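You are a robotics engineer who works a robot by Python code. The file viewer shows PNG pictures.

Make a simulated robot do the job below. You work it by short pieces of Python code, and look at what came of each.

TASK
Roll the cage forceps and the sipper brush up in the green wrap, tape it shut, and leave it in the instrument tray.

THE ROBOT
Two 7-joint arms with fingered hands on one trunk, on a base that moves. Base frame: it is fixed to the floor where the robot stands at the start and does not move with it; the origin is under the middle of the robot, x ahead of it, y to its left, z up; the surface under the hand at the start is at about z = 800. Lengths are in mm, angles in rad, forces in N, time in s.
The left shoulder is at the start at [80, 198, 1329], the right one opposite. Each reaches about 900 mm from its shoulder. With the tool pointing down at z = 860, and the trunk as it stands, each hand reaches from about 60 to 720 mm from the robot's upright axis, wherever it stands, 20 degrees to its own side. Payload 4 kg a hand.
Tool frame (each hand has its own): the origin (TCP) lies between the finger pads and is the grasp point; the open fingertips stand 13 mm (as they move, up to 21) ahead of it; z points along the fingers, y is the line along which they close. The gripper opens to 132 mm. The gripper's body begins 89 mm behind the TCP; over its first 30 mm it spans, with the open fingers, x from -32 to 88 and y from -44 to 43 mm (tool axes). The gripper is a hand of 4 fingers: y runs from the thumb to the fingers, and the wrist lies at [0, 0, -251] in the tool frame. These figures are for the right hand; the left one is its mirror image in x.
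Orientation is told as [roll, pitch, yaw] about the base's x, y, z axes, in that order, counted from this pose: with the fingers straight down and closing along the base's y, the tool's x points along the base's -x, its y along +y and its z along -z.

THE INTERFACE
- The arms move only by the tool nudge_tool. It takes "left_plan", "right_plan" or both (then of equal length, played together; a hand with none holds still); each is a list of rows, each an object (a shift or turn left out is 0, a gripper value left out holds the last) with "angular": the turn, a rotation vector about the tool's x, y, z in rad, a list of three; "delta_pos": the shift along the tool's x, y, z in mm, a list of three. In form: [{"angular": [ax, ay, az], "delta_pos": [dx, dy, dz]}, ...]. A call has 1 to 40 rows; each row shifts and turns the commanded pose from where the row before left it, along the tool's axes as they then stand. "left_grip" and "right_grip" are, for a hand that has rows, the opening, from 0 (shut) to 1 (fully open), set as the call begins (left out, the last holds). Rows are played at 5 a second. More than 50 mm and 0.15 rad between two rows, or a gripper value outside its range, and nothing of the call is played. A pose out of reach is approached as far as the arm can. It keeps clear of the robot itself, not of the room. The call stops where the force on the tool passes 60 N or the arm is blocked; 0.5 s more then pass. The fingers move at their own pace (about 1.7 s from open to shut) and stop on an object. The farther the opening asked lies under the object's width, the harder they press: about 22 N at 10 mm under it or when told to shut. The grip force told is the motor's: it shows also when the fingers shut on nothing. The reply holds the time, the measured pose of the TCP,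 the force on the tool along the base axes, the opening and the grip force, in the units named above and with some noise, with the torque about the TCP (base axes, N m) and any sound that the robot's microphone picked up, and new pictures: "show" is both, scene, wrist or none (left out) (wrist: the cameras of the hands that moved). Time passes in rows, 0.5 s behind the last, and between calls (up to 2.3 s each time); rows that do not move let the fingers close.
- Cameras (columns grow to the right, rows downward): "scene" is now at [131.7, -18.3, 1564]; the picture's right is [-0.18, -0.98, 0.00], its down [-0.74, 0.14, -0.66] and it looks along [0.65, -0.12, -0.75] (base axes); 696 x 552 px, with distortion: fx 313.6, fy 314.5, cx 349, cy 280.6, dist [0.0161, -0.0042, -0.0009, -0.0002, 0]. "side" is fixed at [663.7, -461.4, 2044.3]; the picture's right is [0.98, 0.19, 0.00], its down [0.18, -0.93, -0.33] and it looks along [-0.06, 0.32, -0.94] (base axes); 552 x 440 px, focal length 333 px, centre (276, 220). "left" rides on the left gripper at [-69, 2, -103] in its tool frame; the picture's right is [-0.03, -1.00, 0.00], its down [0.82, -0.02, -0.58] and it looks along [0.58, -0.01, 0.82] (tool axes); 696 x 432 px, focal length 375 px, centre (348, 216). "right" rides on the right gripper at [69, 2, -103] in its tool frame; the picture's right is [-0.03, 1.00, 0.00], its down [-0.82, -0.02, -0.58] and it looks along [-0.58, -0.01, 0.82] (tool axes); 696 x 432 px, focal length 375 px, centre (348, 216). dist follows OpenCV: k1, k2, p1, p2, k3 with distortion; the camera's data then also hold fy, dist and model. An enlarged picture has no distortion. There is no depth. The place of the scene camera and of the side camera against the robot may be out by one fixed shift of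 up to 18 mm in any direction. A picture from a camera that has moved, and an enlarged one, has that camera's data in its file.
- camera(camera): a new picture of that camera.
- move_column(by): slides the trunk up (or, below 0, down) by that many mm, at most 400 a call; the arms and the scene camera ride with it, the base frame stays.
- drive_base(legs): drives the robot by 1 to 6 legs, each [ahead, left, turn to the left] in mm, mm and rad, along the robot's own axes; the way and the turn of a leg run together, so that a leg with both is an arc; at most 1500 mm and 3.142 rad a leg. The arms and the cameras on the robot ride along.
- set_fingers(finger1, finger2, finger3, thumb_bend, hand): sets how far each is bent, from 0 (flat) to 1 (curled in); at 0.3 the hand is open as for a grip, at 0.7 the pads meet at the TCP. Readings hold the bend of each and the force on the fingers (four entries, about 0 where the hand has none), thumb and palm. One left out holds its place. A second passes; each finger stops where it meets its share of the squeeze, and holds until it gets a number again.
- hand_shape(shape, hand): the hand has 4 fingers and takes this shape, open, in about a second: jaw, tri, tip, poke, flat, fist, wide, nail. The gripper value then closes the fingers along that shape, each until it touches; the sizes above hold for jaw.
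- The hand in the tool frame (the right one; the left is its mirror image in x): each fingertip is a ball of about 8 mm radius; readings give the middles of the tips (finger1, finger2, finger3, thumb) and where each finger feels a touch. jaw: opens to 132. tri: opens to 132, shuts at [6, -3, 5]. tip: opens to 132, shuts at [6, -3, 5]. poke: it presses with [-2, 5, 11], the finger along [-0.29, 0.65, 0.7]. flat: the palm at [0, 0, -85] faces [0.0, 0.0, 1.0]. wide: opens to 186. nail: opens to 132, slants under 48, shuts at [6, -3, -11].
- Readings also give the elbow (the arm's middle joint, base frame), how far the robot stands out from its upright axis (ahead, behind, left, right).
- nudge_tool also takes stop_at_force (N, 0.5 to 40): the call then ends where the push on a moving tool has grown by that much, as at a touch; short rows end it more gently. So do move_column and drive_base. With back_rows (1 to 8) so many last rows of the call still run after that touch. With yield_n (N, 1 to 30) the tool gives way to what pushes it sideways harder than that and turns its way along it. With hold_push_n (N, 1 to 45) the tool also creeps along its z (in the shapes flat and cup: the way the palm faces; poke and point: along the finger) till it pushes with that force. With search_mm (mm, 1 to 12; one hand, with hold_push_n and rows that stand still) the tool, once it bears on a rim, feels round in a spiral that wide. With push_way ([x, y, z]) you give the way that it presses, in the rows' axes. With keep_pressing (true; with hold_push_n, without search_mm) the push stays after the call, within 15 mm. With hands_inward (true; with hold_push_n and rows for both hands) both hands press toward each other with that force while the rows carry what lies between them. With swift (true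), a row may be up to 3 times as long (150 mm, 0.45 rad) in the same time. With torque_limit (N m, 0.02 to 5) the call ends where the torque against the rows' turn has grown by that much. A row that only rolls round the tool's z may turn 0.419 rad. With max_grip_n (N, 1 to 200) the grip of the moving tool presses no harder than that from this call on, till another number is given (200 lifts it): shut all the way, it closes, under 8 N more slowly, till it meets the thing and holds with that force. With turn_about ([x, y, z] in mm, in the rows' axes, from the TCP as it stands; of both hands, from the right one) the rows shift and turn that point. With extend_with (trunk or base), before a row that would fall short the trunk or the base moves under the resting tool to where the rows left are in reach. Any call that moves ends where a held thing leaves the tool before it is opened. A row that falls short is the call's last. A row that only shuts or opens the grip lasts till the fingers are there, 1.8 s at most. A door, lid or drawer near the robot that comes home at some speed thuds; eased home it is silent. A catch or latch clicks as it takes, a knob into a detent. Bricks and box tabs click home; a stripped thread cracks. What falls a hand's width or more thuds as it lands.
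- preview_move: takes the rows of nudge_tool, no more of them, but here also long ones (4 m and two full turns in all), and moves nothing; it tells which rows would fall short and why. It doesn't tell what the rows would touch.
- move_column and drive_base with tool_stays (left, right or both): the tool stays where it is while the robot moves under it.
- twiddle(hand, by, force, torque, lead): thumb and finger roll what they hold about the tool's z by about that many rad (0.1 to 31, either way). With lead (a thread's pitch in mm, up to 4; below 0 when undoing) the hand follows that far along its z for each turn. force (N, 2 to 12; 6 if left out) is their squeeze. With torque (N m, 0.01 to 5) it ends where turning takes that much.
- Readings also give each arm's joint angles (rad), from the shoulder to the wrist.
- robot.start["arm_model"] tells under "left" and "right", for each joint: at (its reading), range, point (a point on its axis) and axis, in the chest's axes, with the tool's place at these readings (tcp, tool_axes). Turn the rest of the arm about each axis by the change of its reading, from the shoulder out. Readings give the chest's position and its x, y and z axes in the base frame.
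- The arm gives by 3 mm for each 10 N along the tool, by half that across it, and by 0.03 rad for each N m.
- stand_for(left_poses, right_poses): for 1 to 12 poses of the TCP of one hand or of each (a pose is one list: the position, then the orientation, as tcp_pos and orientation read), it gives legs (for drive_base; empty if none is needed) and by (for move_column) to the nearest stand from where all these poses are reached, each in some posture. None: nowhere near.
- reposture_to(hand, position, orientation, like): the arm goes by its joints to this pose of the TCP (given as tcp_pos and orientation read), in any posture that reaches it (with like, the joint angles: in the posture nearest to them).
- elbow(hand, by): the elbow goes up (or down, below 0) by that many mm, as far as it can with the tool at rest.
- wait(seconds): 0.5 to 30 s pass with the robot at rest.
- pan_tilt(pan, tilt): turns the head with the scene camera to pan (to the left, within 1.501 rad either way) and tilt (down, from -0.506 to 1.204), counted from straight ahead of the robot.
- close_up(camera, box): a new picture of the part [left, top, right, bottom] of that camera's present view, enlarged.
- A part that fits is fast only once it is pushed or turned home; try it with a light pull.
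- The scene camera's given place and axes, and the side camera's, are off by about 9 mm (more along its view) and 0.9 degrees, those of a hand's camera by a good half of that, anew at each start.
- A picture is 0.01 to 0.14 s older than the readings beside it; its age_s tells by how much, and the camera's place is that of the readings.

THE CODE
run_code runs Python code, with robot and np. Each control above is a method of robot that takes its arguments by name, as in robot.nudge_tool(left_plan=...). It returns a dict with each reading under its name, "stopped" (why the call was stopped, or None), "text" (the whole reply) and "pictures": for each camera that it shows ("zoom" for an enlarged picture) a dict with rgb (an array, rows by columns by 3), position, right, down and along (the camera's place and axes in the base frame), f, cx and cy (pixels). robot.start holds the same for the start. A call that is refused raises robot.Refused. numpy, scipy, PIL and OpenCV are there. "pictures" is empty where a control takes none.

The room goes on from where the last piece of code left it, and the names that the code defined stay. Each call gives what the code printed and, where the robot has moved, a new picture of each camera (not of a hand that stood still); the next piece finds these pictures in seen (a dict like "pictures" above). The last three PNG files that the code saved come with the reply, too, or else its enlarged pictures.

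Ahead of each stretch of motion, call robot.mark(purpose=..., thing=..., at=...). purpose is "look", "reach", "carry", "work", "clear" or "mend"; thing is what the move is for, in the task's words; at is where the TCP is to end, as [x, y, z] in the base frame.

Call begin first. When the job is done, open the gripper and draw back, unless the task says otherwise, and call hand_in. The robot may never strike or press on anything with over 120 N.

Request:
begin()

```text
The code runs in /workdir/runs/start0.
t: 0.0
left_tcp_pos: [583.1, 558.9, 1103.3]
left_orientation: [0.0, -0.003, 0.001]
left_ft_force: [-0.6, 0.5, 0.6]
left_moment: [0.01, 0.04, -0.03]
left_gripper_width: 132.1
left_grip_force: 0.0
left_shape: jaw
left_bend: [0.3, 0.3, 0.3, 0.3]
left_finger forces: [0.0, 0.0, 0.0, 0.0, 0.0, 0.1]
left_fingertips: [[-19.2, 74.0, 5.4], [18.0, 74.4, 4.7], [17.7, -73.6, 4.8], [-17.9, -73.5, 4.6]]
left_joint angles: [0.627, 1.223, -0.003, 0.829, 1.906, 2.8, 2.848]
left_elbow: [347.0, 391.6, 1248.6]
right_tcp_pos: [475.4, -671.8, 985.9]
right_orientation: [0.0, 0.002, 0.0]
right_ft_force: [0.5, 0.4, 0.5]
right_moment: [-0.02, 0.0, -0.02]
right_gripper_width: 132.1
right_grip_force: 0.0
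right_shape: jaw
right_bend: [0.3, 0.3, 0.3, 0.3]
right_finger forces: [0.0, 0.0, 0.0, 0.0, 0.0, 0.0]
right_fingertips: [[17.6, 73.8, 4.2], [-18.2, 74.3, 5.2], [-18.5, -74.3, 5.0], [18.4, -74.0, 4.6]]
right_joint angles: [0.88, 1.112, -0.106, 0.829, 2.292, 2.316, -0.161]
right_elbow: [281.0, -439.6, 1198.0]
trunk travel left (down, up): [-738.0, 102.0]
robot x, y, heading: [2.7, -2.3, 0.002]
stands out: [678.0, 275.0, 642.0, 755.0]
chest position: [3.6, -1.3, 1329.5]
chest axes: [[1.0, 0.0, -0.0031], [0.0, 1.0, 0.0004], [0.0031, -0.0004, 1.0]]
head pan, tilt: [-0.182, 0.852]
at 0 s; pictures: scene, right, left, side
```

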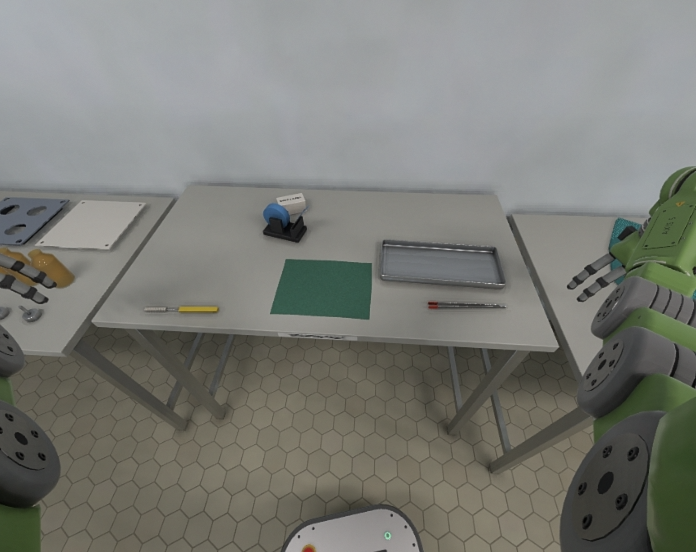

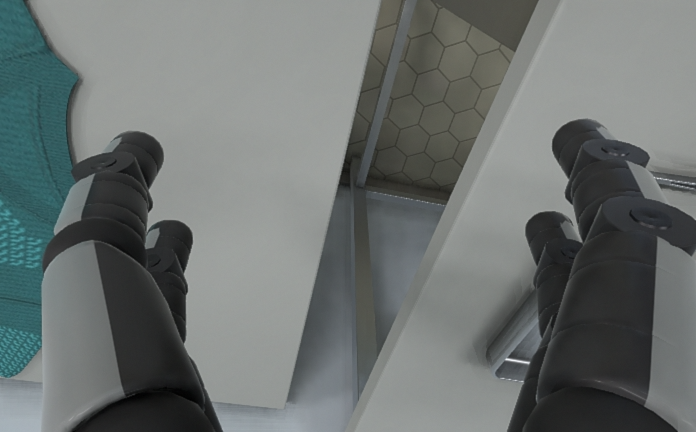

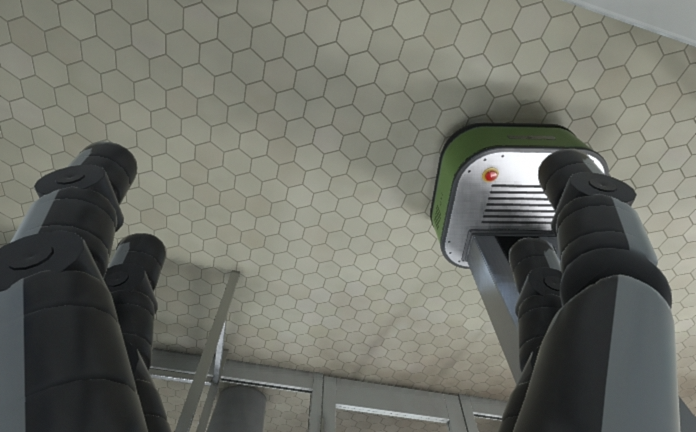

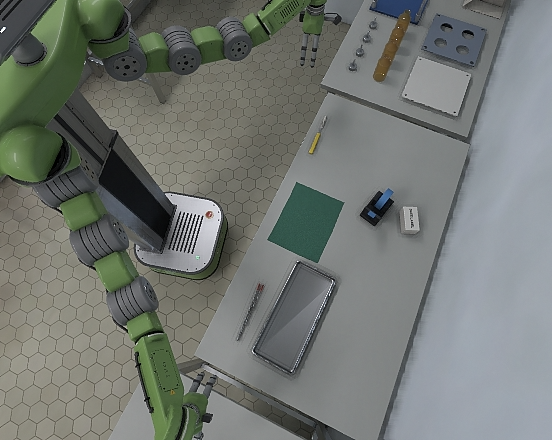

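```python
import PIL.Image as I, json
print(robot.start.keys())
print(robot.start['text'] if 'text' in robot.start else '')
for k,v in robot.start['pictures'].items():
    print(k,{a:(b if a!='rgb' else b.shape) for a,b in v.items()})
print(robot.start['arm_model'])
def cu(cam,box,name):
    r=robot.close_up(camera=cam,box=box)
    p=r['pictures']['zoom']
    I.fromarray(p['rgb']).save(name+'.png')
    return p
z1=cu('scene',[250,180,330,250],'a')
z2=cu('scene',[255,240,395,350],'b')
z3=cu('side',[345,175,435,245],'c')
print({a:(b if a!='rgb' else b.shape) for a,b in z1.items()})
```

```text
dict_keys(['stopped', 'text', 't', 'left_tcp_pos', 'left_orientation', 'left_ft_force', 'left_moment', 'left_gripper_width', 'left_grip_force', 'left_shape', 'left_bend', 'left_finger forces', 'left_fingertips', 'left_joint angles', 'left_elbow', 'right_tcp_pos', 'right_orientation', 'right_ft_force', 'right_moment', 'right_gripper_width', 'right_grip_force', 'right_shape', 'right_bend', 'right_finger forces', 'right_fingertips', 'right_joint angles', 'right_elbow', 'trunk travel left (down, up)', 'robot x, y, heading', 'stands out', 'chest position', 'chest axes', 'head pan, tilt', 'pictures', 'arm_model'])
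t: 0.0
left_tcp_pos: [583.1, 558.9, 1103.3]
left_orientation: [0.0, -0.003, 0.001]
left_ft_force: [-0.6, 0.5, 0.6]
left_moment: [0.01, 0.04, -0.03]
left_gripper_width: 132.1
left_grip_force: 0.0
left_shape: jaw
left_bend: [0.3, 0.3, 0.3, 0.3]
left_finger forces: [0.0, 0.0, 0.0, 0.0, 0.0, 0.1]
left_fingertips: [[-19.2, 74.0, 5.4], [18.0, 74.4, 4.7], [17.7, -73.6, 4.8], [-17.9, -73.5, 4.6]]
left_joint angles: [0.627, 1.223, -0.003, 0.829, 1.906, 2.8, 2.848]
left_elbow: [347.0, 391.6, 1248.6]
right_tcp_pos: [475.4, -671.8, 985.9]
right_orientation: [0.0, 0.002, 0.0]
right_ft_force: [0.5, 0.4, 0.5]
right_moment: [-0.02, 0.0, -0.02]
right_gripper_width: 132.1
right_grip_force: 0.0
right_shape: jaw
right_bend: [0.3, 0.3, 0.3, 0.3]
right_finger forces: [0.0, 0.0, 0.0, 0.0, 0.0, 0.0]
right_fingertips: [[17.6, 73.8, 4.2], [-18.2, 74.3, 5.2], [-18.5, -74.3, 5.0], [18.4, -74.0, 4.6]]
right_joint angles: [0.88, 1.112, -0.106, 0.829, 2.292, 2.316, -0.161]
right_elbow: [281.0, -439.6, 1198.0]
trunk travel left (down, up): [-738.0, 102.0]
robot x, y, heading: [2.7, -2.3, 0.002]
stands out: [678.0, 275.0, 642.0, 755.0]
chest position: [3.6, -1.3, 1329.5]
chest axes: [[1.0, 0.0, -0.0031], [0.0, 1.0, 0.0004], [0.0031, -0.0004, 1.0]]
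head pan, tilt: [-0.182, 0.852]
scene {'position': array([ 131.7,  -18.3, 1564. ]), 'right': array([-1.811e-01, -9.835e-01,  2.000e-04]), 'down': array([-0.7418,  0.1364, -0.6566]), 'along': array([ 0.6457, -0.1191, -0.7542]), 'f': 313.6, 'cx': 349.0, 'cy': 280.6, 'fy': 314.5, 'dist': array([ 0.0161, -0.0042, -0.0009, -0.0002,  0.    ]), 'model': 'radial', 'age_s': 0.047, 'rgb': (552, 696, 3)}
right {'position': array([ 405.9, -671.5, 1089. ]), 'right': array([0.0253, 0.9997, 0.    ]), 'down': array([ 0.8157, -0.0207,  0.5781]), 'along': array([ 0.5778, -0.0146, -0.816 ]), 'f': 375.0, 'cx': 348.0, 'cy': 216.0, 'age_s': 0.037, 'rgb': (432, 696, 3)}
left {'position': array([ 652. ,  559.9, 1205.3]), 'right': array([ 0.0255, -0.9997, -0.0017]), 'down': array([-0.8176, -0.0217,  0.5754]), 'along': array([-0.5753, -0.0133, -0.8178]), 'f': 375.0, 'cx': 348.0, 'cy': 216.0, 'age_s': 0.043, 'rgb': (432, 696, 3)}
side {'position': array([ 663.7, -461.4, 2044.3]), 'right': array([0.9812, 0.193 , 0.    ]), 'down': array([ 0.1823, -0.927 , -0.3279]), 'along': array([-0.0633,  0.3218, -0.9447]), 'f': 333.4, 'cx': 276.0, 'cy': 220.0, 'age_s': 0.072, 'rgb': (440, 552, 3)}
{'left': {'at': [0.62692, 1.22365, -0.00436, 0.82903, 1.90625, 2.79986, 2.8489], 'range': [[-1.8675, 1.8675], [-1.15192, 2.16421], [-0.45379, 1.65806], [0.03491, 2.56563], [-2.86234, 2.86234], [-2.86234, 2.86234], [-3.00197, 3.00197]], 'point': [[75.5, 198.0, 100.4], [75.8, 198.0, 0.3], [203.9, 290.6, -56.5], [341.7, 390.4, -80.1], [425.3, 451.0, -67.0], [574.2, 559.2, 28.8], [574.8, 559.1, -41.2]], 'axis': [[-0.0031, 0.0004, 1.0], [0.5867, -0.8098, 0.0021], [0.5867, -0.8098, 0.0021], [0.5867, -0.8098, 0.0021], [-0.7178, -0.5212, -0.4617], [-0.8328, -0.2501, 0.4938], [-0.0078, 0.0005, 1.0]], 'slides': [False, False, False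, False, False, False, False], 'tcp': [576.2, 559.0, -222.5], 'tool_axes': [[-1.0, -0.0006, -0.0078], [-0.0006, 1.0, -0.0005], [0.0078, -0.0005, -1.0]]}, 'right': {'at': [0.87912, 1.11125, -0.10612, 0.82868, 2.29127, 2.3164, -0.1597], 'range': [[-1.8675, 1.8675], [-1.15192, 2.16421], [-0.45379, 1.65806], [0.03491, 2.56563], [-2.86234, 2.86234], [-2.86234, 2.86234], [-3.00197, 3.00197]], 'point': [[75.5, -197.0, 100.5], [75.8, -197.1, 0.5], [172.1, -313.0, -73.7], [275.0, -437.1, -132.9], [341.2, -516.9, -142.1], [468.8, -671.2, -87.7], [469.2, -671.2, -157.7]], 'axis': [[0.0031, -0.0004, -1.0], [-0.7702, -0.6379, -0.0022], [-0.7702, -0.6379, -0.0022], [-0.7702, -0.6379, -0.0022], [0.6151, -0.7436, 0.2621], [0.8575, -0.138, -0.4956], [0.0053, -0.0004, -1.0]], 'slides': [False, False, False, False, False, False, False], 'tcp': [470.1, -671.3, -339.1], 'tool_axes': [[-1.0, 0.0, -0.0053], [0.0, 1.0, -0.0004], [0.0053, -0.0004, -1.0]]}}
{'position': array([ 131.7,  -18.3, 1564. ]), 'right': array([-1.811e-01, -9.835e-01,  2.000e-04]), 'down': array([-0.7418,  0.1364, -0.6566]), 'along': array([ 0.6457, -0.1191, -0.7542]), 'f': 2474.2, 'cx': 812.6, 'cy': 789.2, 'age_s': 0.047, 'rgb': (549, 696, 3)}
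at 0 s; pictures: a.png, b.png, c.png
```

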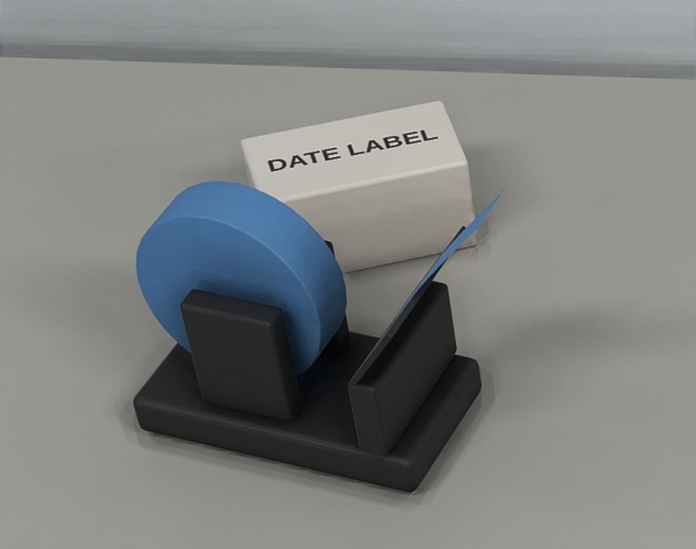

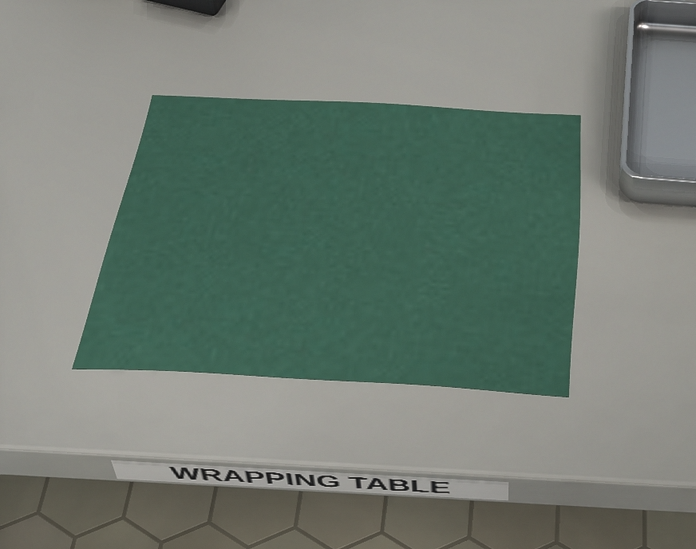

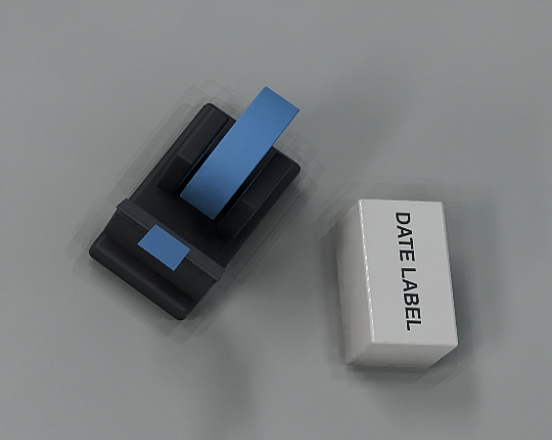

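```python
z4=cu('scene',[135,280,230,335],'a')
z5=cu('scene',[418,280,515,330],'b')
z6=cu('scene',[365,220,520,320],'c')
```

```text
at 0 s; pictures: a.png, b.png, c.png
```

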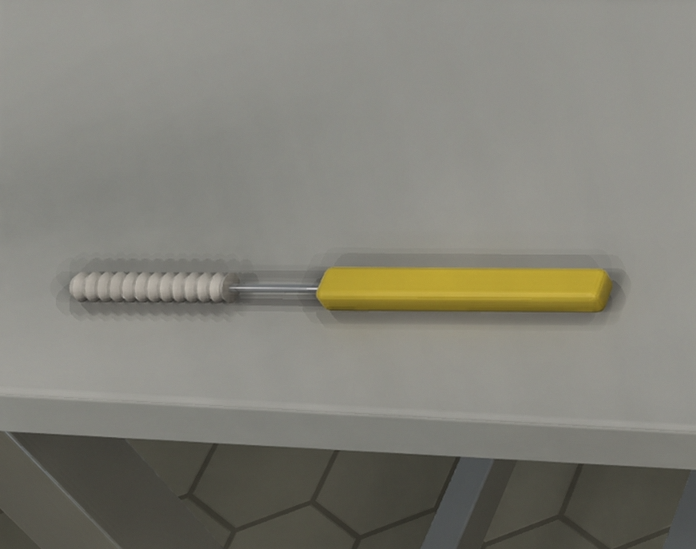

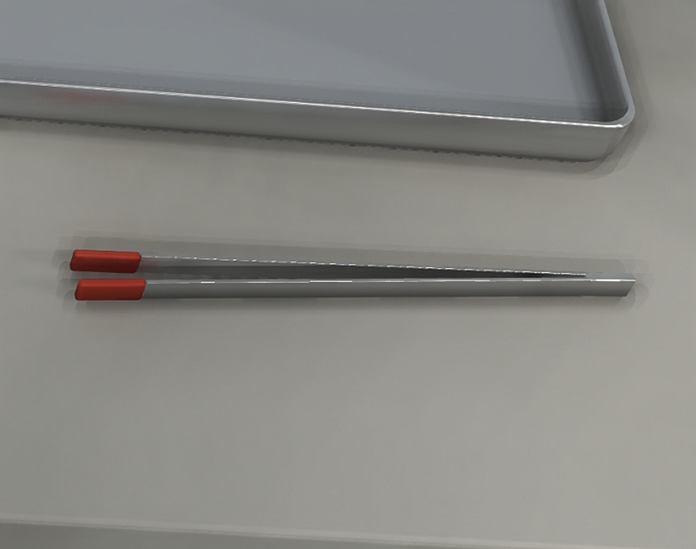

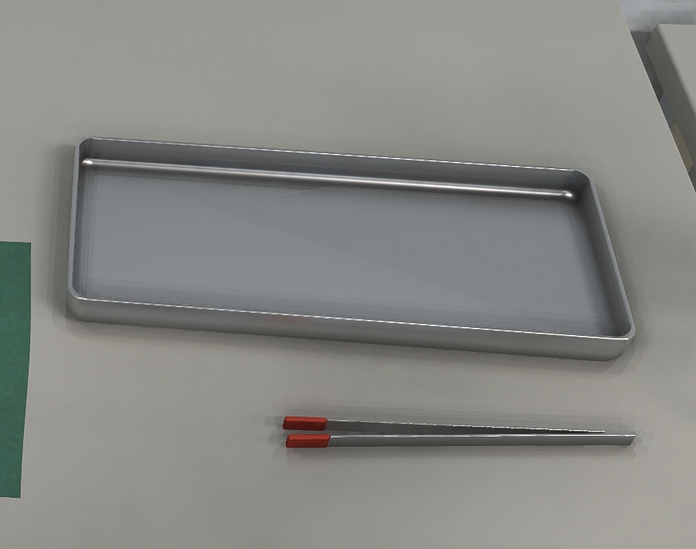

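```python
z7=cu('side',[285,108,350,160],'a')
z8=cu('side',[210,275,295,345],'b')
z9=cu('side',[250,172,365,270],'c')
```

```text
at 0 s; pictures: a.png, b.png, c.png
```

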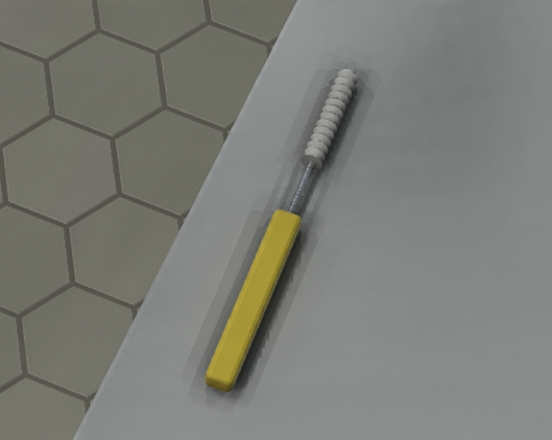

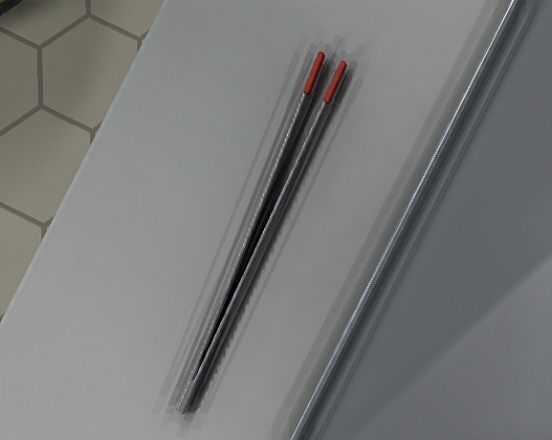

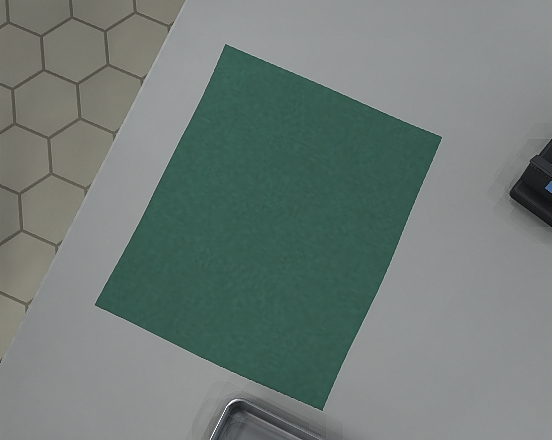

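```python
np.set_printoptions(precision=1,suppress=True,linewidth=150)
import cv2
def ray(p,u,v):
    if 'dist' in p and p.get('dist') is not None:
        K=np.array([[p['f'],0,p['cx']],[0,p.get('fy',p['f']),p['cy']],[0,0,1]])
        x,y=cv2.undistortPoints(np.array([[[u,v]]],float),K,np.array(p['dist'])).ravel()
    else:
        x=(u-p['cx'])/p['f']; y=(v-p['cy'])/p['f']
    d=np.array(p['along'])+x*np.array(p['right'])+y*np.array(p['down'])
    return np.array(p['position'],float),d/np.linalg.norm(d)
def onz(p,u,v,z):
    o,d=ray(p,u,v); return o+d*(z-o[2])/d[2]
def tri(*obs):
    A=np.zeros((3,3));b=np.zeros(3);R=[]
    for p,u,v in obs:
        o,d=ray(p,u,v);M=np.eye(3)-np.outer(d,d);A+=M;b+=M@o;R.append((o,M))
    x=np.linalg.solve(A,b)
    return x,[round(float(np.linalg.norm(M@(x-o))),1) for o,M in R]
def proj(p,X):
    d=np.array(X,float)-p['position']
    z=d@p['along']
    return np.array([p['cx']+p['f']*(d@p['right'])/z,p['cy']+p.get('fy',p['f'])*(d@p['down'])/z])
for n,a,b in [('FL',(152,95),(441,137)),('FR',(581,115),(323,410)),('NR',(569,397),(95,305)),('NL',(72,369),(225,44))]:
    print(n,tri((z2,*a),(z9,*b)),onz(z2,*a,800),onz(z9,*b,800))
print('brush tip',tri((z4,70,286),(z7,347,70)),onz(z4,70,286,806),onz(z7,347,70,806))
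print('brush end',tri((z4,607,283),(z7,219,384)),onz(z4,607,283,810),onz(z7,219,384,810))
print('brush h0',tri((z4,322,280),(z7,287,212)))
print('forceps tipN',tri((z5,76,283),(z8,321,52)))
print('forceps tipF',tri((z5,72,254),(z8,344,62)))
print('forceps end',tri((z5,634,278),(z8,180,411)))
print('tape top1',tri((z1,503,190),(z3,175,270)))
print('tape top2',tri((z1,503,190),(z3,138,246)))
print('blade far',tri((z1,464,227),(z3,222,270)))
print('blade near',tri((z1,352,378),(z3,119,203)))
print('label', tri((z1,242,138),(z3,360,200)),tri((z1,441,101),(z3,457,346)))
z10=cu('side',[358,185,402,230],'a')
z11=cu('scene',[283,195,320,240],'b')
z12=cu('side',[235,250,350,385],'c')
```

```text
FL (array([822.5,  46.9, 896. ]), [0.7, 0.7]) [922.4  57.  800. ] [835.4  88.5 800. ]
FR (array([ 760. , -201.3,  897.4]), [2.2, 2.2]) [ 850. -230.  800.] [ 769.4 -177.   800. ]
NR (array([ 569. , -150.8,  891.3]), [2.0, 2.0]) [ 626.8 -170.5  800. ] [ 562.6 -124.3  800. ]
NL (array([632.2,  98.9, 890. ]), [0.8, 0.8]) [699.6 115.4 800. ] [629.5 141.7 800. ]
brush tip (array([700.6, 412.9, 896.5]), [3.0, 3.0]) [779.9 475.5 806. ] [703.1 477.8 806. ]
brush end (array([667.5, 228.2, 897.7]), [1.8, 1.8]) [739.3 262.7 810. ] [667.4 278.7 810. ]
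brush h0 (array([684.3, 324.8, 900.5]), [2.5, 2.5])
forceps tipN (array([ 575.1, -308.9,  902.8]), [2.6, 2.6])
forceps tipF (array([ 588.2, -311.9,  902.5]), [2.9, 2.9])
forceps end (array([ 540.3, -503.3,  906.4]), [5.7, 5.7])
tape top1 (array([ 905.6,  -45. , 1020.7]), [0.2, 0.2])
tape top2 (array([ 880.7,  -43.5, 1038.6]), [0.6, 0.6])
blade far (array([938.6, -27.5, 984.1]), [2.2, 2.2])
blade near (array([886.5,  18.4, 955.6]), [2.6, 2.6])
label (array([1018.3,   45.9,  973.9]), [9.6, 9.6]) (array([1083.9,  -28.7,  944.7]), [0.3, 0.3])
at 0 s; pictures: a.png, b.png, c.png
```

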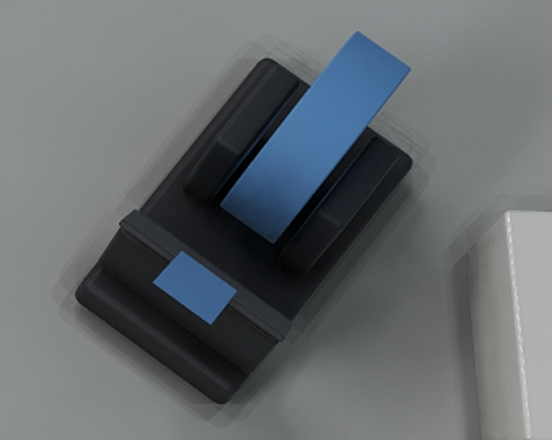

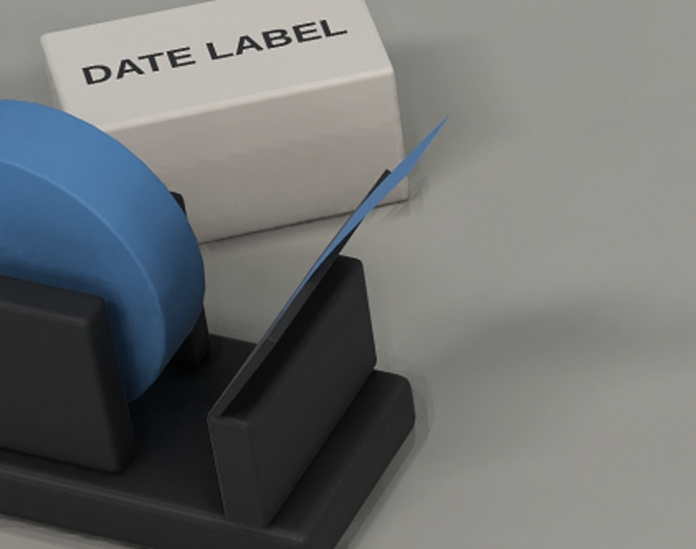

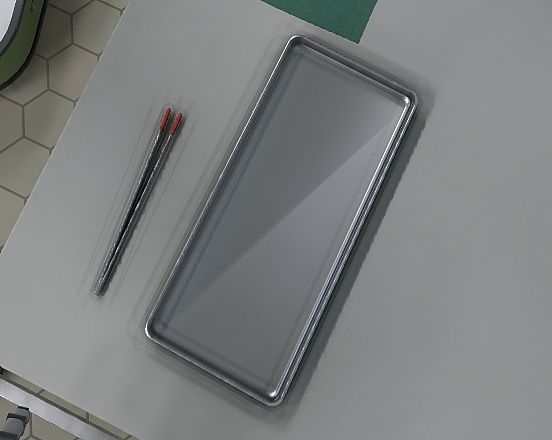

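```python
S0=robot.start['pictures']
z13=cu('right',[440,100,696,432],'a')
z14=cu('scene',[480,170,696,380],'b')
z15=cu('side',[140,320,300,440],'c')
```

```text
at 0 s; pictures: a.png, b.png, c.png
```

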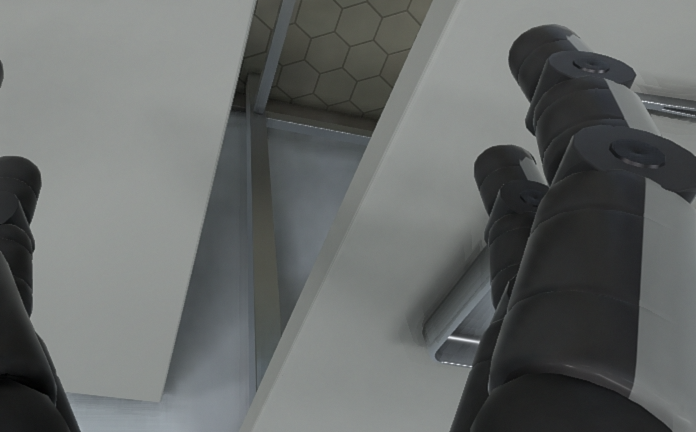

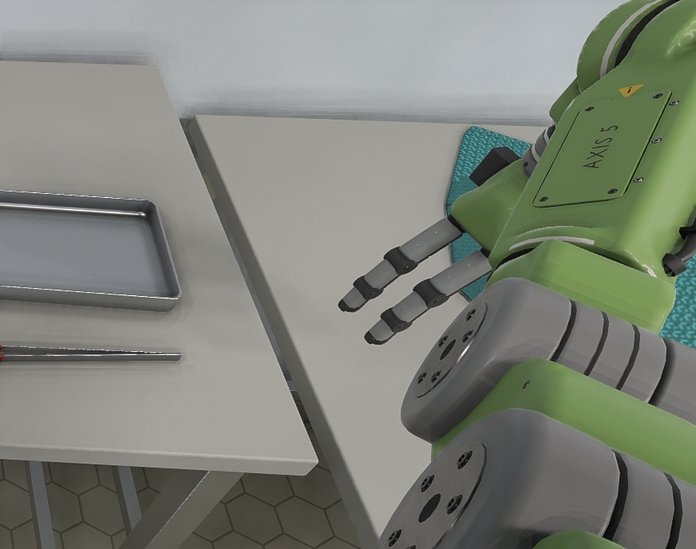

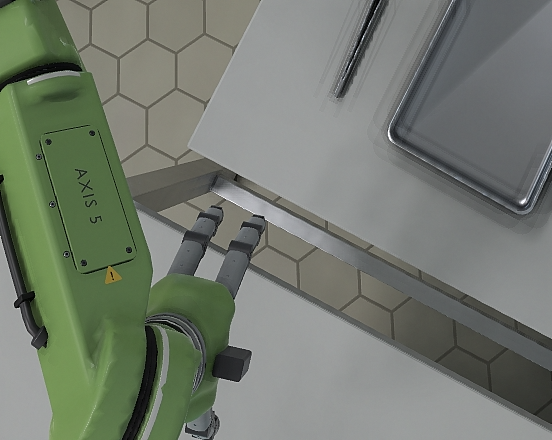

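```python
z16=cu('scene',[265,295,325,340],'a')
z17=cu('scene',[325,250,385,325],'b')
z18=cu('scene',[0,225,90,330],'c')
from scipy.spatial.transform import Rotation as Rot
from scipy.optimize import least_squares
AM=robot.start['arm_model']
def fk(h,q,full=False):
    m=AM[h];R=np.eye(3);t=np.zeros(3);pts=[]
    for i in range(7):
        a=np.array(m['axis'][i]);a=a/np.linalg.norm(a);p=np.array(m['point'][i])
        pts.append(R@p+t)
        Ri=Rot.from_rotvec(a*(q[i]-m['at'][i])).as_matrix()
        t=t+R@(p-Ri@p);R=R@Ri
    P=R@np.array(m['tcp'])+t;Rt=R@np.array(m['tool_axes']).T
    return (P,Rt,pts) if full else (P,Rt)
R0=np.diag([-1.,1,-1])
def ori2R(o): return Rot.from_euler('xyz',o).as_matrix()@R0
def R2ori(R): return Rot.from_matrix(R@R0.T).as_euler('xyz')
def ik(h,P,R,q0,w=0.5):
    rg=np.array(AM[h]['range'])
    def f(q):
        p,r=fk(h,q)
        return np.r_[(p-P),300*Rot.from_matrix(r@R.T).as_rotvec(),w*(q-q0)]
    s=least_squares(f,np.clip(q0,rg[:,0]+.051,rg[:,1]-.051),bounds=(rg[:,0]+.05,rg[:,1]-.05))
    return s.x,np.linalg.norm(s.fun[:6])
for h in ['left','right']:
    print(fk(h,AM[h]['at']))
```

```text
(array([ 576.2,  559. , -222.5]), array([[-1., -0.,  0.],
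       [-0.,  1., -0.],
       [-0., -0., -1.]]))
(array([ 470.1, -671.3, -339.1]), array([[-1.,  0.,  0.],
       [ 0.,  1., -0.],
       [-0., -0., -1.]]))
at 0 s; pictures: a.png, b.png, c.png
```

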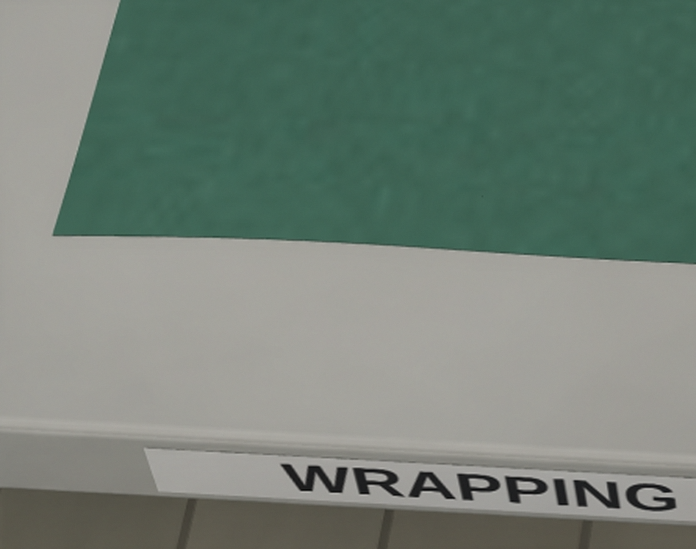

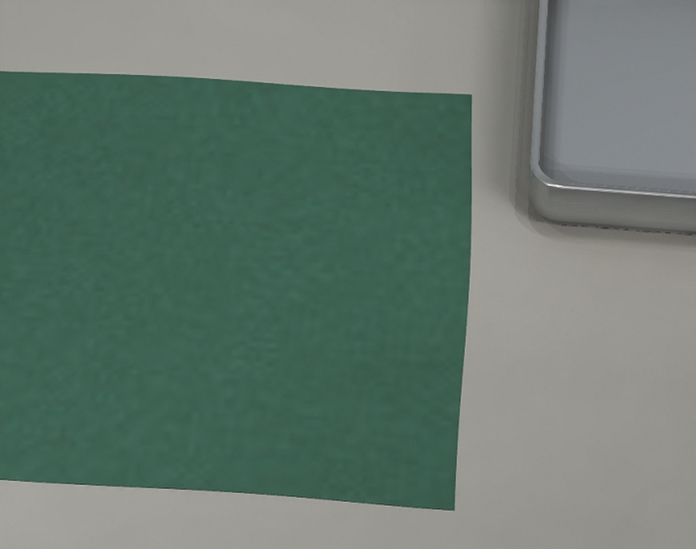

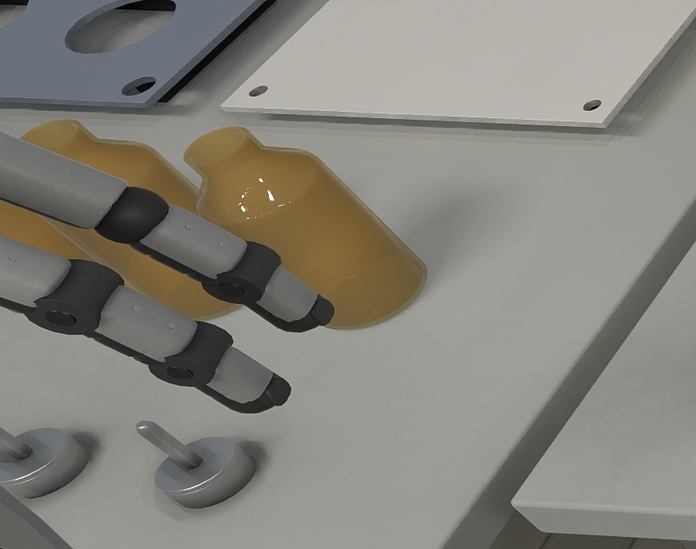

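```python
np.set_printoptions(precision=2,suppress=True,linewidth=170)
def Rw(yaw,tilt=0,side=0):
    # yaw about z; tilt>0: hand's top leans forward (rotation about +y); side: rotation about +x
    return Rot.from_euler('y',tilt).as_matrix()@Rot.from_euler('x',side).as_matrix()@Rot.from_euler('z',yaw).as_matrix()@R0
def track(h,poses,q0,cz=1329.5,verbose=True):
    q=np.array(q0);P0,Ra=fk(h,q)
    for P,R in poses:
        P=np.array(P,float)-[0,0,cz]
        rv=Rot.from_matrix(R@Ra.T).as_rotvec();n=int(max(np.linalg.norm(rv)/.15,np.linalg.norm(P-P0)/50,1))+1
        em=0
        for i in range(1,n+1):
            q,e=ik(h,P0+(P-P0)*i/n,Rot.from_rotvec(rv*i/n).as_matrix()@Ra,q,w=2);em=max(em,e)
        P0,Ra=P,R
        if verbose: print(h,P+[0,0,cz],'err %.1f'%em,q,'elb',np.round(fk(h,q,True)[2][3]+[0,0,cz]))
    return q
d=np.pi/180
for yaw in [90,-90]:
    print('right',yaw)
    track('right',[([390,-355,905],Rw(yaw*d)),([360,-60,905],Rw(yaw*d)),([400,-60,905],Rw(yaw*d,-30*d)),([400,-60,905],Rw(yaw*d,-55*d)),([450,-60,905],Rw(yaw*d,0)),([450,-60,905],Rw(yaw*d,30*d)),([450,-60,905],Rw(yaw*d,55*d))],AM['right']['at'])
print('left -90')
track('left',[([340,333,905],Rw(-90*d)),([360,60,905],Rw(-90*d)),([400,60,905],Rw(-90*d,-30*d)),([400,60,905],Rw(-90*d,-55*d)),([450,60,905],Rw(-90*d,0)),([450,60,905],Rw(-90*d,30*d)),([450,60,905],Rw(-90*d,55*d))],AM['left']['at'])
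print('left -270')
track('left',[([450,450,1000],Rw(-130*d)),([340,333,905],Rw(90*d)),([360,60,905],Rw(90*d)),([400,60,905],Rw(90*d,-30*d)),([400,60,905],Rw(90*d,-55*d)),([450,60,905],Rw(90*d,0)),([450,60,905],Rw(90*d,30*d)),([450,60,905],Rw(90*d,55*d))],AM['left']['at'])
```

```text
right 90
right [ 390. -355.  905.] err 0.0 [ 0.47 -0.38  0.97  1.43  1.96  2.73 -1.65] elb [ 131. -224. 1055.]
right [360. -60. 905.] err 0.0 [-0.45 -0.5   0.96  1.58  1.89  2.81 -0.8 ] elb [ 101. -185. 1048.]
right [400. -60. 905.] err 0.0 [-0.61 -0.5   0.49  2.06  2.21  1.96 -0.11] elb [  38. -224. 1015.]
right [400. -60. 905.] err 0.0 [-0.86 -0.62  0.25  2.14  2.01  1.36  0.57] elb [  -5. -293. 1024.]
right [450. -60. 905.] err 0.0 [-0.35 -0.19  0.9   1.29  2.02  2.67 -0.77] elb [ 176. -161. 1062.]
right [450. -60. 905.] err 0.0 [-0.27  0.25  1.1   0.19  2.04  2.81 -0.95] elb [ 282. -141. 1167.]
right [450. -60. 905.] err 12.6 [-0.23  1.23 -0.21  0.11  2.11  2.81 -1.01] elb [ 388. -124. 1218.]
right -90
right [ 390. -355.  905.] err 0.0 [ 0.47 -0.34  0.9   1.49  1.89  2.81  1.42] elb [ 133. -226. 1048.]
right [360. -60. 905.] err 0.0 [-0.45 -0.5   0.96  1.58  1.89  2.81  2.34] elb [ 101. -185. 1048.]
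right [400. -60. 905.] err 0.5 [-0.6  -0.2  -0.04  2.36  2.16  2.07  2.95] elb [  46. -219.  994.]
right [400. -60. 905.] err 82.8 [-0.29 -0.42 -0.21  2.51  2.76  1.18  2.95] elb [ -57. -238. 1020.]
right [450. -60. 905.] err 58.3 [-0.35 -0.1   0.73  1.42  1.89  2.81  2.24] elb [ 180. -159. 1048.]
right [450. -60. 905.] err 0.0 [-0.27  0.25  1.1   0.19  2.04  2.81  2.19] elb [ 282. -141. 1167.]
right [450. -60. 905.] err 12.6 [-0.23  1.23 -0.21  0.11  2.11  2.81  2.13] elb [ 388. -124. 1218.]
left -90
left [340. 333. 905.] err 0.1 [ 0.47 -0.82  1.36  1.35  2.19  2.45  1.72] elb [  73.  196. 1090.]
left [360.  60. 905.] err 0.0 [-0.45 -0.63  1.18  1.42  2.08  2.6   2.53] elb [  95.  189. 1070.]
left [400.  60. 905.] err 0.7 [-0.61 -0.2  -0.03  2.35  2.15  2.07  2.95] elb [ 46. 219. 993.]
left [400.  60. 905.] err 83.2 [-0.3  -0.42 -0.21  2.51  2.75  1.19  2.95] elb [ -56.  239. 1019.]
left [450.  60. 905.] err 58.5 [-0.35 -0.1   0.73  1.42  1.89  2.81  2.25] elb [ 180.  160. 1048.]
left [450.  60. 905.] err 0.0 [-0.27  0.25  1.1   0.19  2.04  2.81  2.2 ] elb [ 283.  141. 1167.]
left [450.  60. 905.] err 12.7 [-0.23  1.23 -0.21  0.11  2.11  2.81  2.13] elb [ 388.  124. 1218.]
left -270
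left [ 450.  450. 1000.] err 0.0 [ 0.59 -0.1   1.51  0.55  2.11  2.55  0.82] elb [ 204.  284. 1171.]
left [340. 333. 905.] err 0.0 [ 0.47 -0.97  1.61  1.16  2.32  2.26 -1.29] elb [  68.  194. 1121.]
left [360.  60. 905.] err 0.0 [-0.45 -0.78  1.45  1.21  2.24  2.39 -0.45] elb [  88.  192. 1101.]
left [400.  60. 905.] err 0.0 [-0.61 -0.9   1.11  1.65  2.32  1.72  0.06] elb [  26.  233. 1068.]
left [400.  60. 905.] err 0.0 [-0.87 -0.95  0.81  1.79  2.    1.25  0.7 ] elb [  -5.  294. 1061.]
left [450.  60. 905.] err 0.0 [-0.35 -0.38  1.34  0.89  2.27  2.35 -0.52] elb [ 166.  165. 1107.]
left [450.  60. 905.] err 0.0 [-0.27  0.26  1.14  0.11  2.13  2.72 -0.87] elb [ 284.  141. 1175.]
left [450.  60. 905.] err 12.7 [-0.23  1.23 -0.21  0.11  2.11  2.81 -1.01] elb [ 388.  124. 1218.]
at 0 s; pictures: none, as the robot has not moved
```

```python
th=-0.255
U0=np.array([np.cos(th),np.sin(th)]);V0=np.array([-np.sin(th),np.cos(th)])
tgt=230*U0+115*V0-np.array([2.7,-2.3])
c,s=np.cos(-th/2),np.sin(-th/2)
leg=np.array([c*tgt[0]-s*tgt[1],s*tgt[0]+c*tgt[1]])
print(tgt,leg)
robot.mark(purpose='reach',thing='green wrap',at=[570,-720,986])
r=robot.drive_base(legs=[[float(leg[0]),float(leg[1]),th-0.002]])
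print(r['text'])
r=robot.pan_tilt(pan=0.0,tilt=1.0)
last=r
```

```text
[248.87  55.56] [239.79  86.76]
t: 2.7
left_tcp_pos: [953.2, 449.7, 1101.8]
left_orientation: [-0.001, 0.001, -0.256]
left_ft_force: [-0.6, -0.7, -0.4]
left_moment: [0.02, -0.02, 0.01]
left_gripper_width: 132.1
left_grip_force: 0.1
left_shape: jaw
left_bend: [0.3, 0.3, 0.3, 0.3]
left_finger forces: [0.0, 0.1, 0.0, 0.0, 0.0, 0.0]
left_fingertips: [[-19.2, 74.0, 5.4], [18.0, 74.4, 4.7], [17.7, -73.6, 4.8], [-17.9, -73.5, 4.6]]
left_joint angles: [0.627, 1.225, -0.007, 0.827, 1.906, 2.798, 2.85]
left_elbow: [679.6, 347.1, 1249.9]
right_tcp_pos: [539.1, -712.1, 984.8]
right_orientation: [0.001, 0.004, -0.254]
right_ft_force: [1.0, 0.2, -0.5]
right_moment: [0.02, 0.0, -0.03]
right_gripper_width: 132.1
right_grip_force: 0.0
right_shape: jaw
right_bend: [0.3, 0.3, 0.3, 0.3]
right_finger forces: [0.1, 0.0, 0.0, 0.0, 0.0, 0.1]
right_fingertips: [[17.6, 73.8, 4.2], [-18.2, 74.3, 5.2], [-18.5, -74.3, 5.0], [18.4, -74.0, 4.6]]
right_joint angles: [0.878, 1.115, -0.108, 0.822, 2.293, 2.313, -0.157]
right_elbow: [406.4, -437.3, 1196.4]
trunk travel left (down, up): [-738.0, 102.0]
robot x, y, heading: [243.4, 54.7, -0.256]
stands out: [679.0, 275.0, 642.0, 754.0]
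chest position: [251.0, 54.3, 1328.7]
chest axes: [[0.9677, -0.2521, -0.0043], [0.2521, 0.9677, 0.0001], [0.0041, -0.0012, 1.0]]
head pan, tilt: [-0.182, 0.852]
at 4 s; pictures: scene, right, left, side
```

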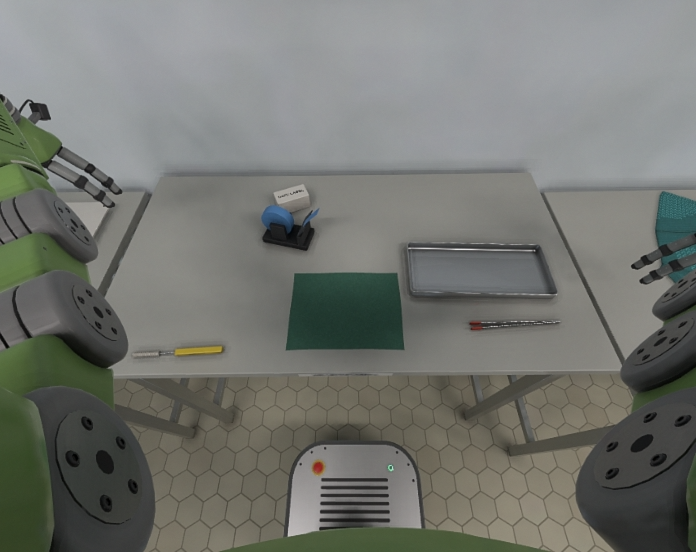

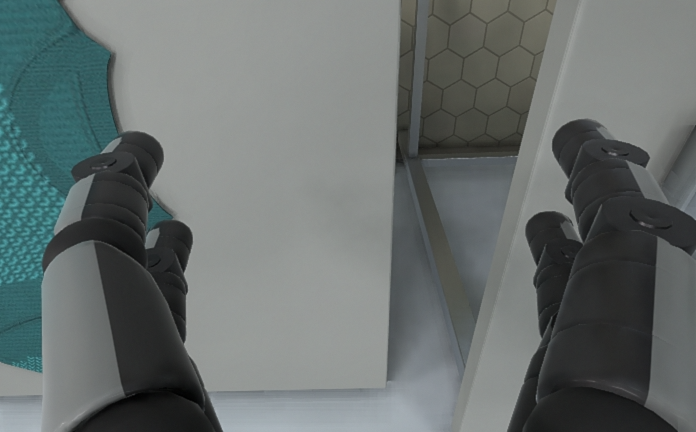

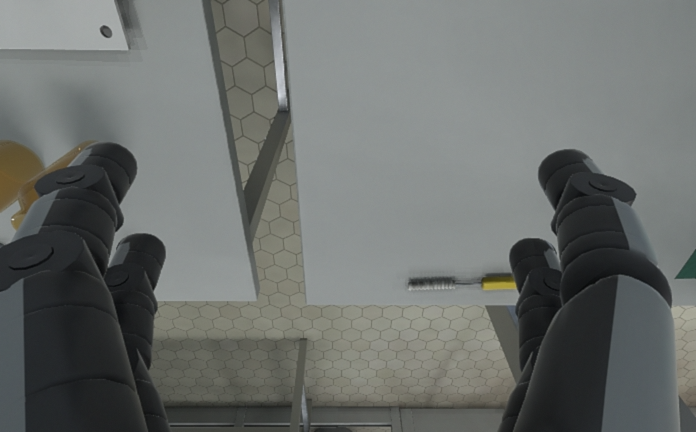

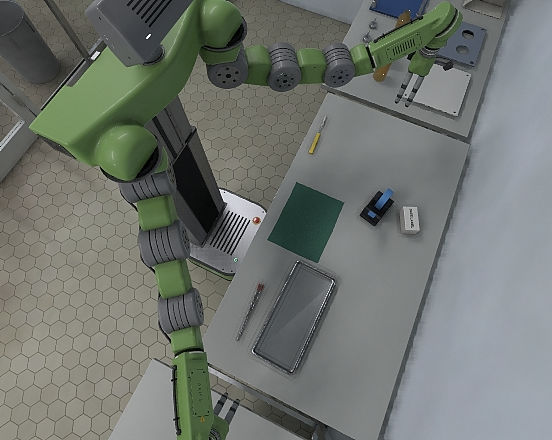

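```python
S1=seen
y1=cu('scene',[255,190,330,255],'a')
y2=cu('scene',[275,260,415,360],'b')
y3=cu('scene',[125,325,235,380],'c')
print({a:(b if a!='rgb' else b.shape) for a,b in y1.items()})
```

```text
{'position': array([ 362.8,   26.2, 1550.4]), 'right': array([-0.25, -0.97, -0.  ]), 'down': array([-0.82,  0.21, -0.54]), 'along': array([ 0.52, -0.14, -0.84]), 'f': 2662.6, 'cx': 826.8, 'cy': 765.0, 'age_s': 0.019, 'rgb': (549, 696, 3)}
at 4 s; pictures: a.png, b.png, c.png
```

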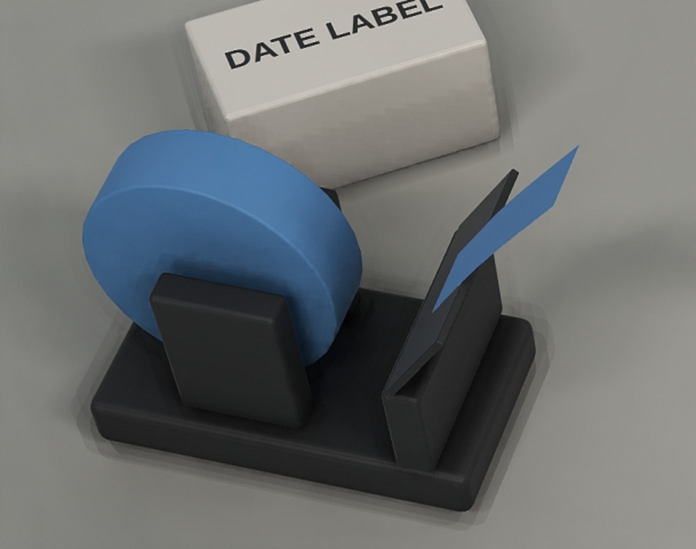

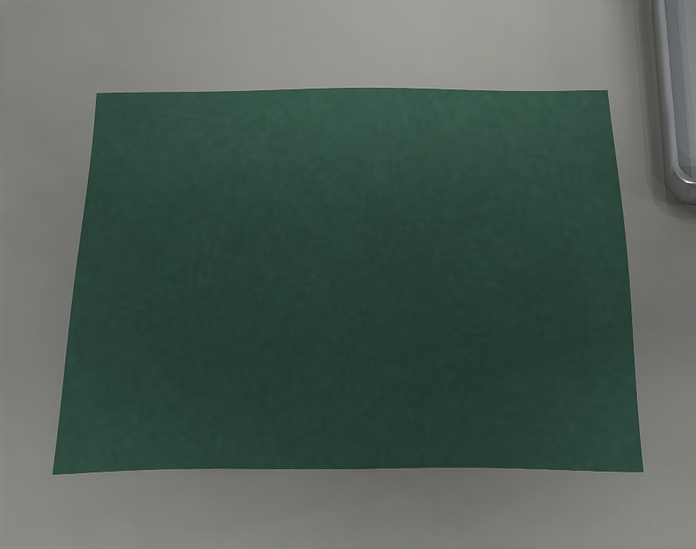

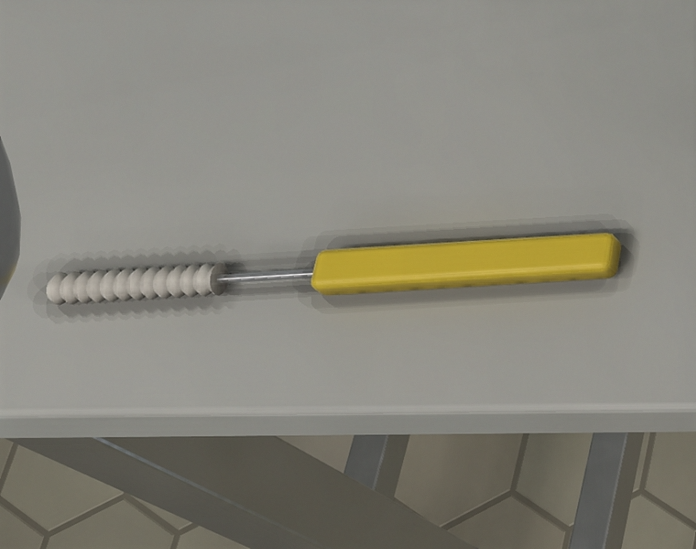

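```python
y4=cu('scene',[395,225,575,345],'a')
y5=cu('scene',[70,160,140,220],'b')
y6=cu('scene',[620,240,690,300],'c')
```

```text
at 4 s; pictures: a.png, b.png, c.png
```

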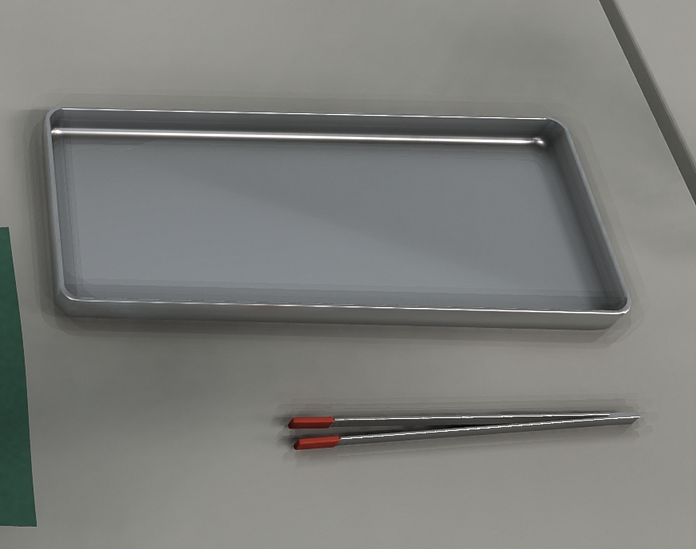

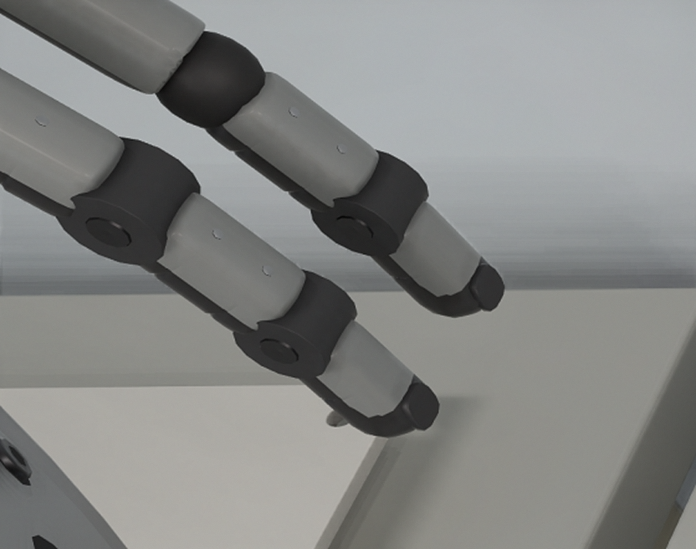

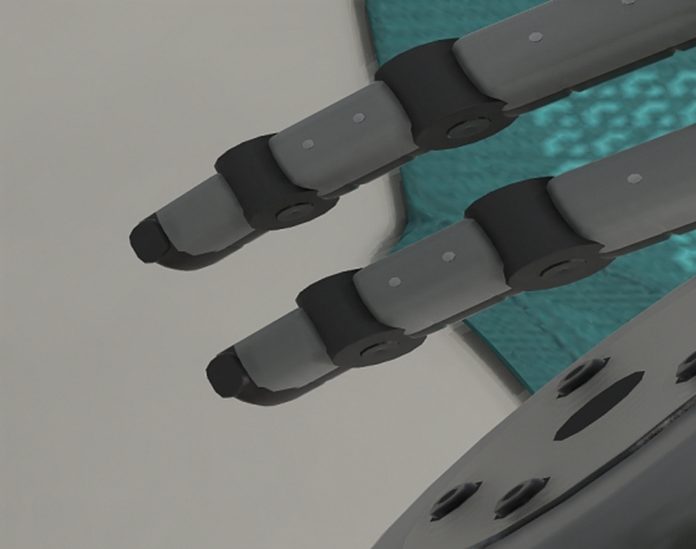

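```python
y7=cu('side',[380,65,440,115],'a')
y8=cu('side',[195,385,255,435],'b')
y9=cu('left',[390,220,570,332],'c')
```

```text
at 4 s; pictures: a.png, b.png, c.png
```

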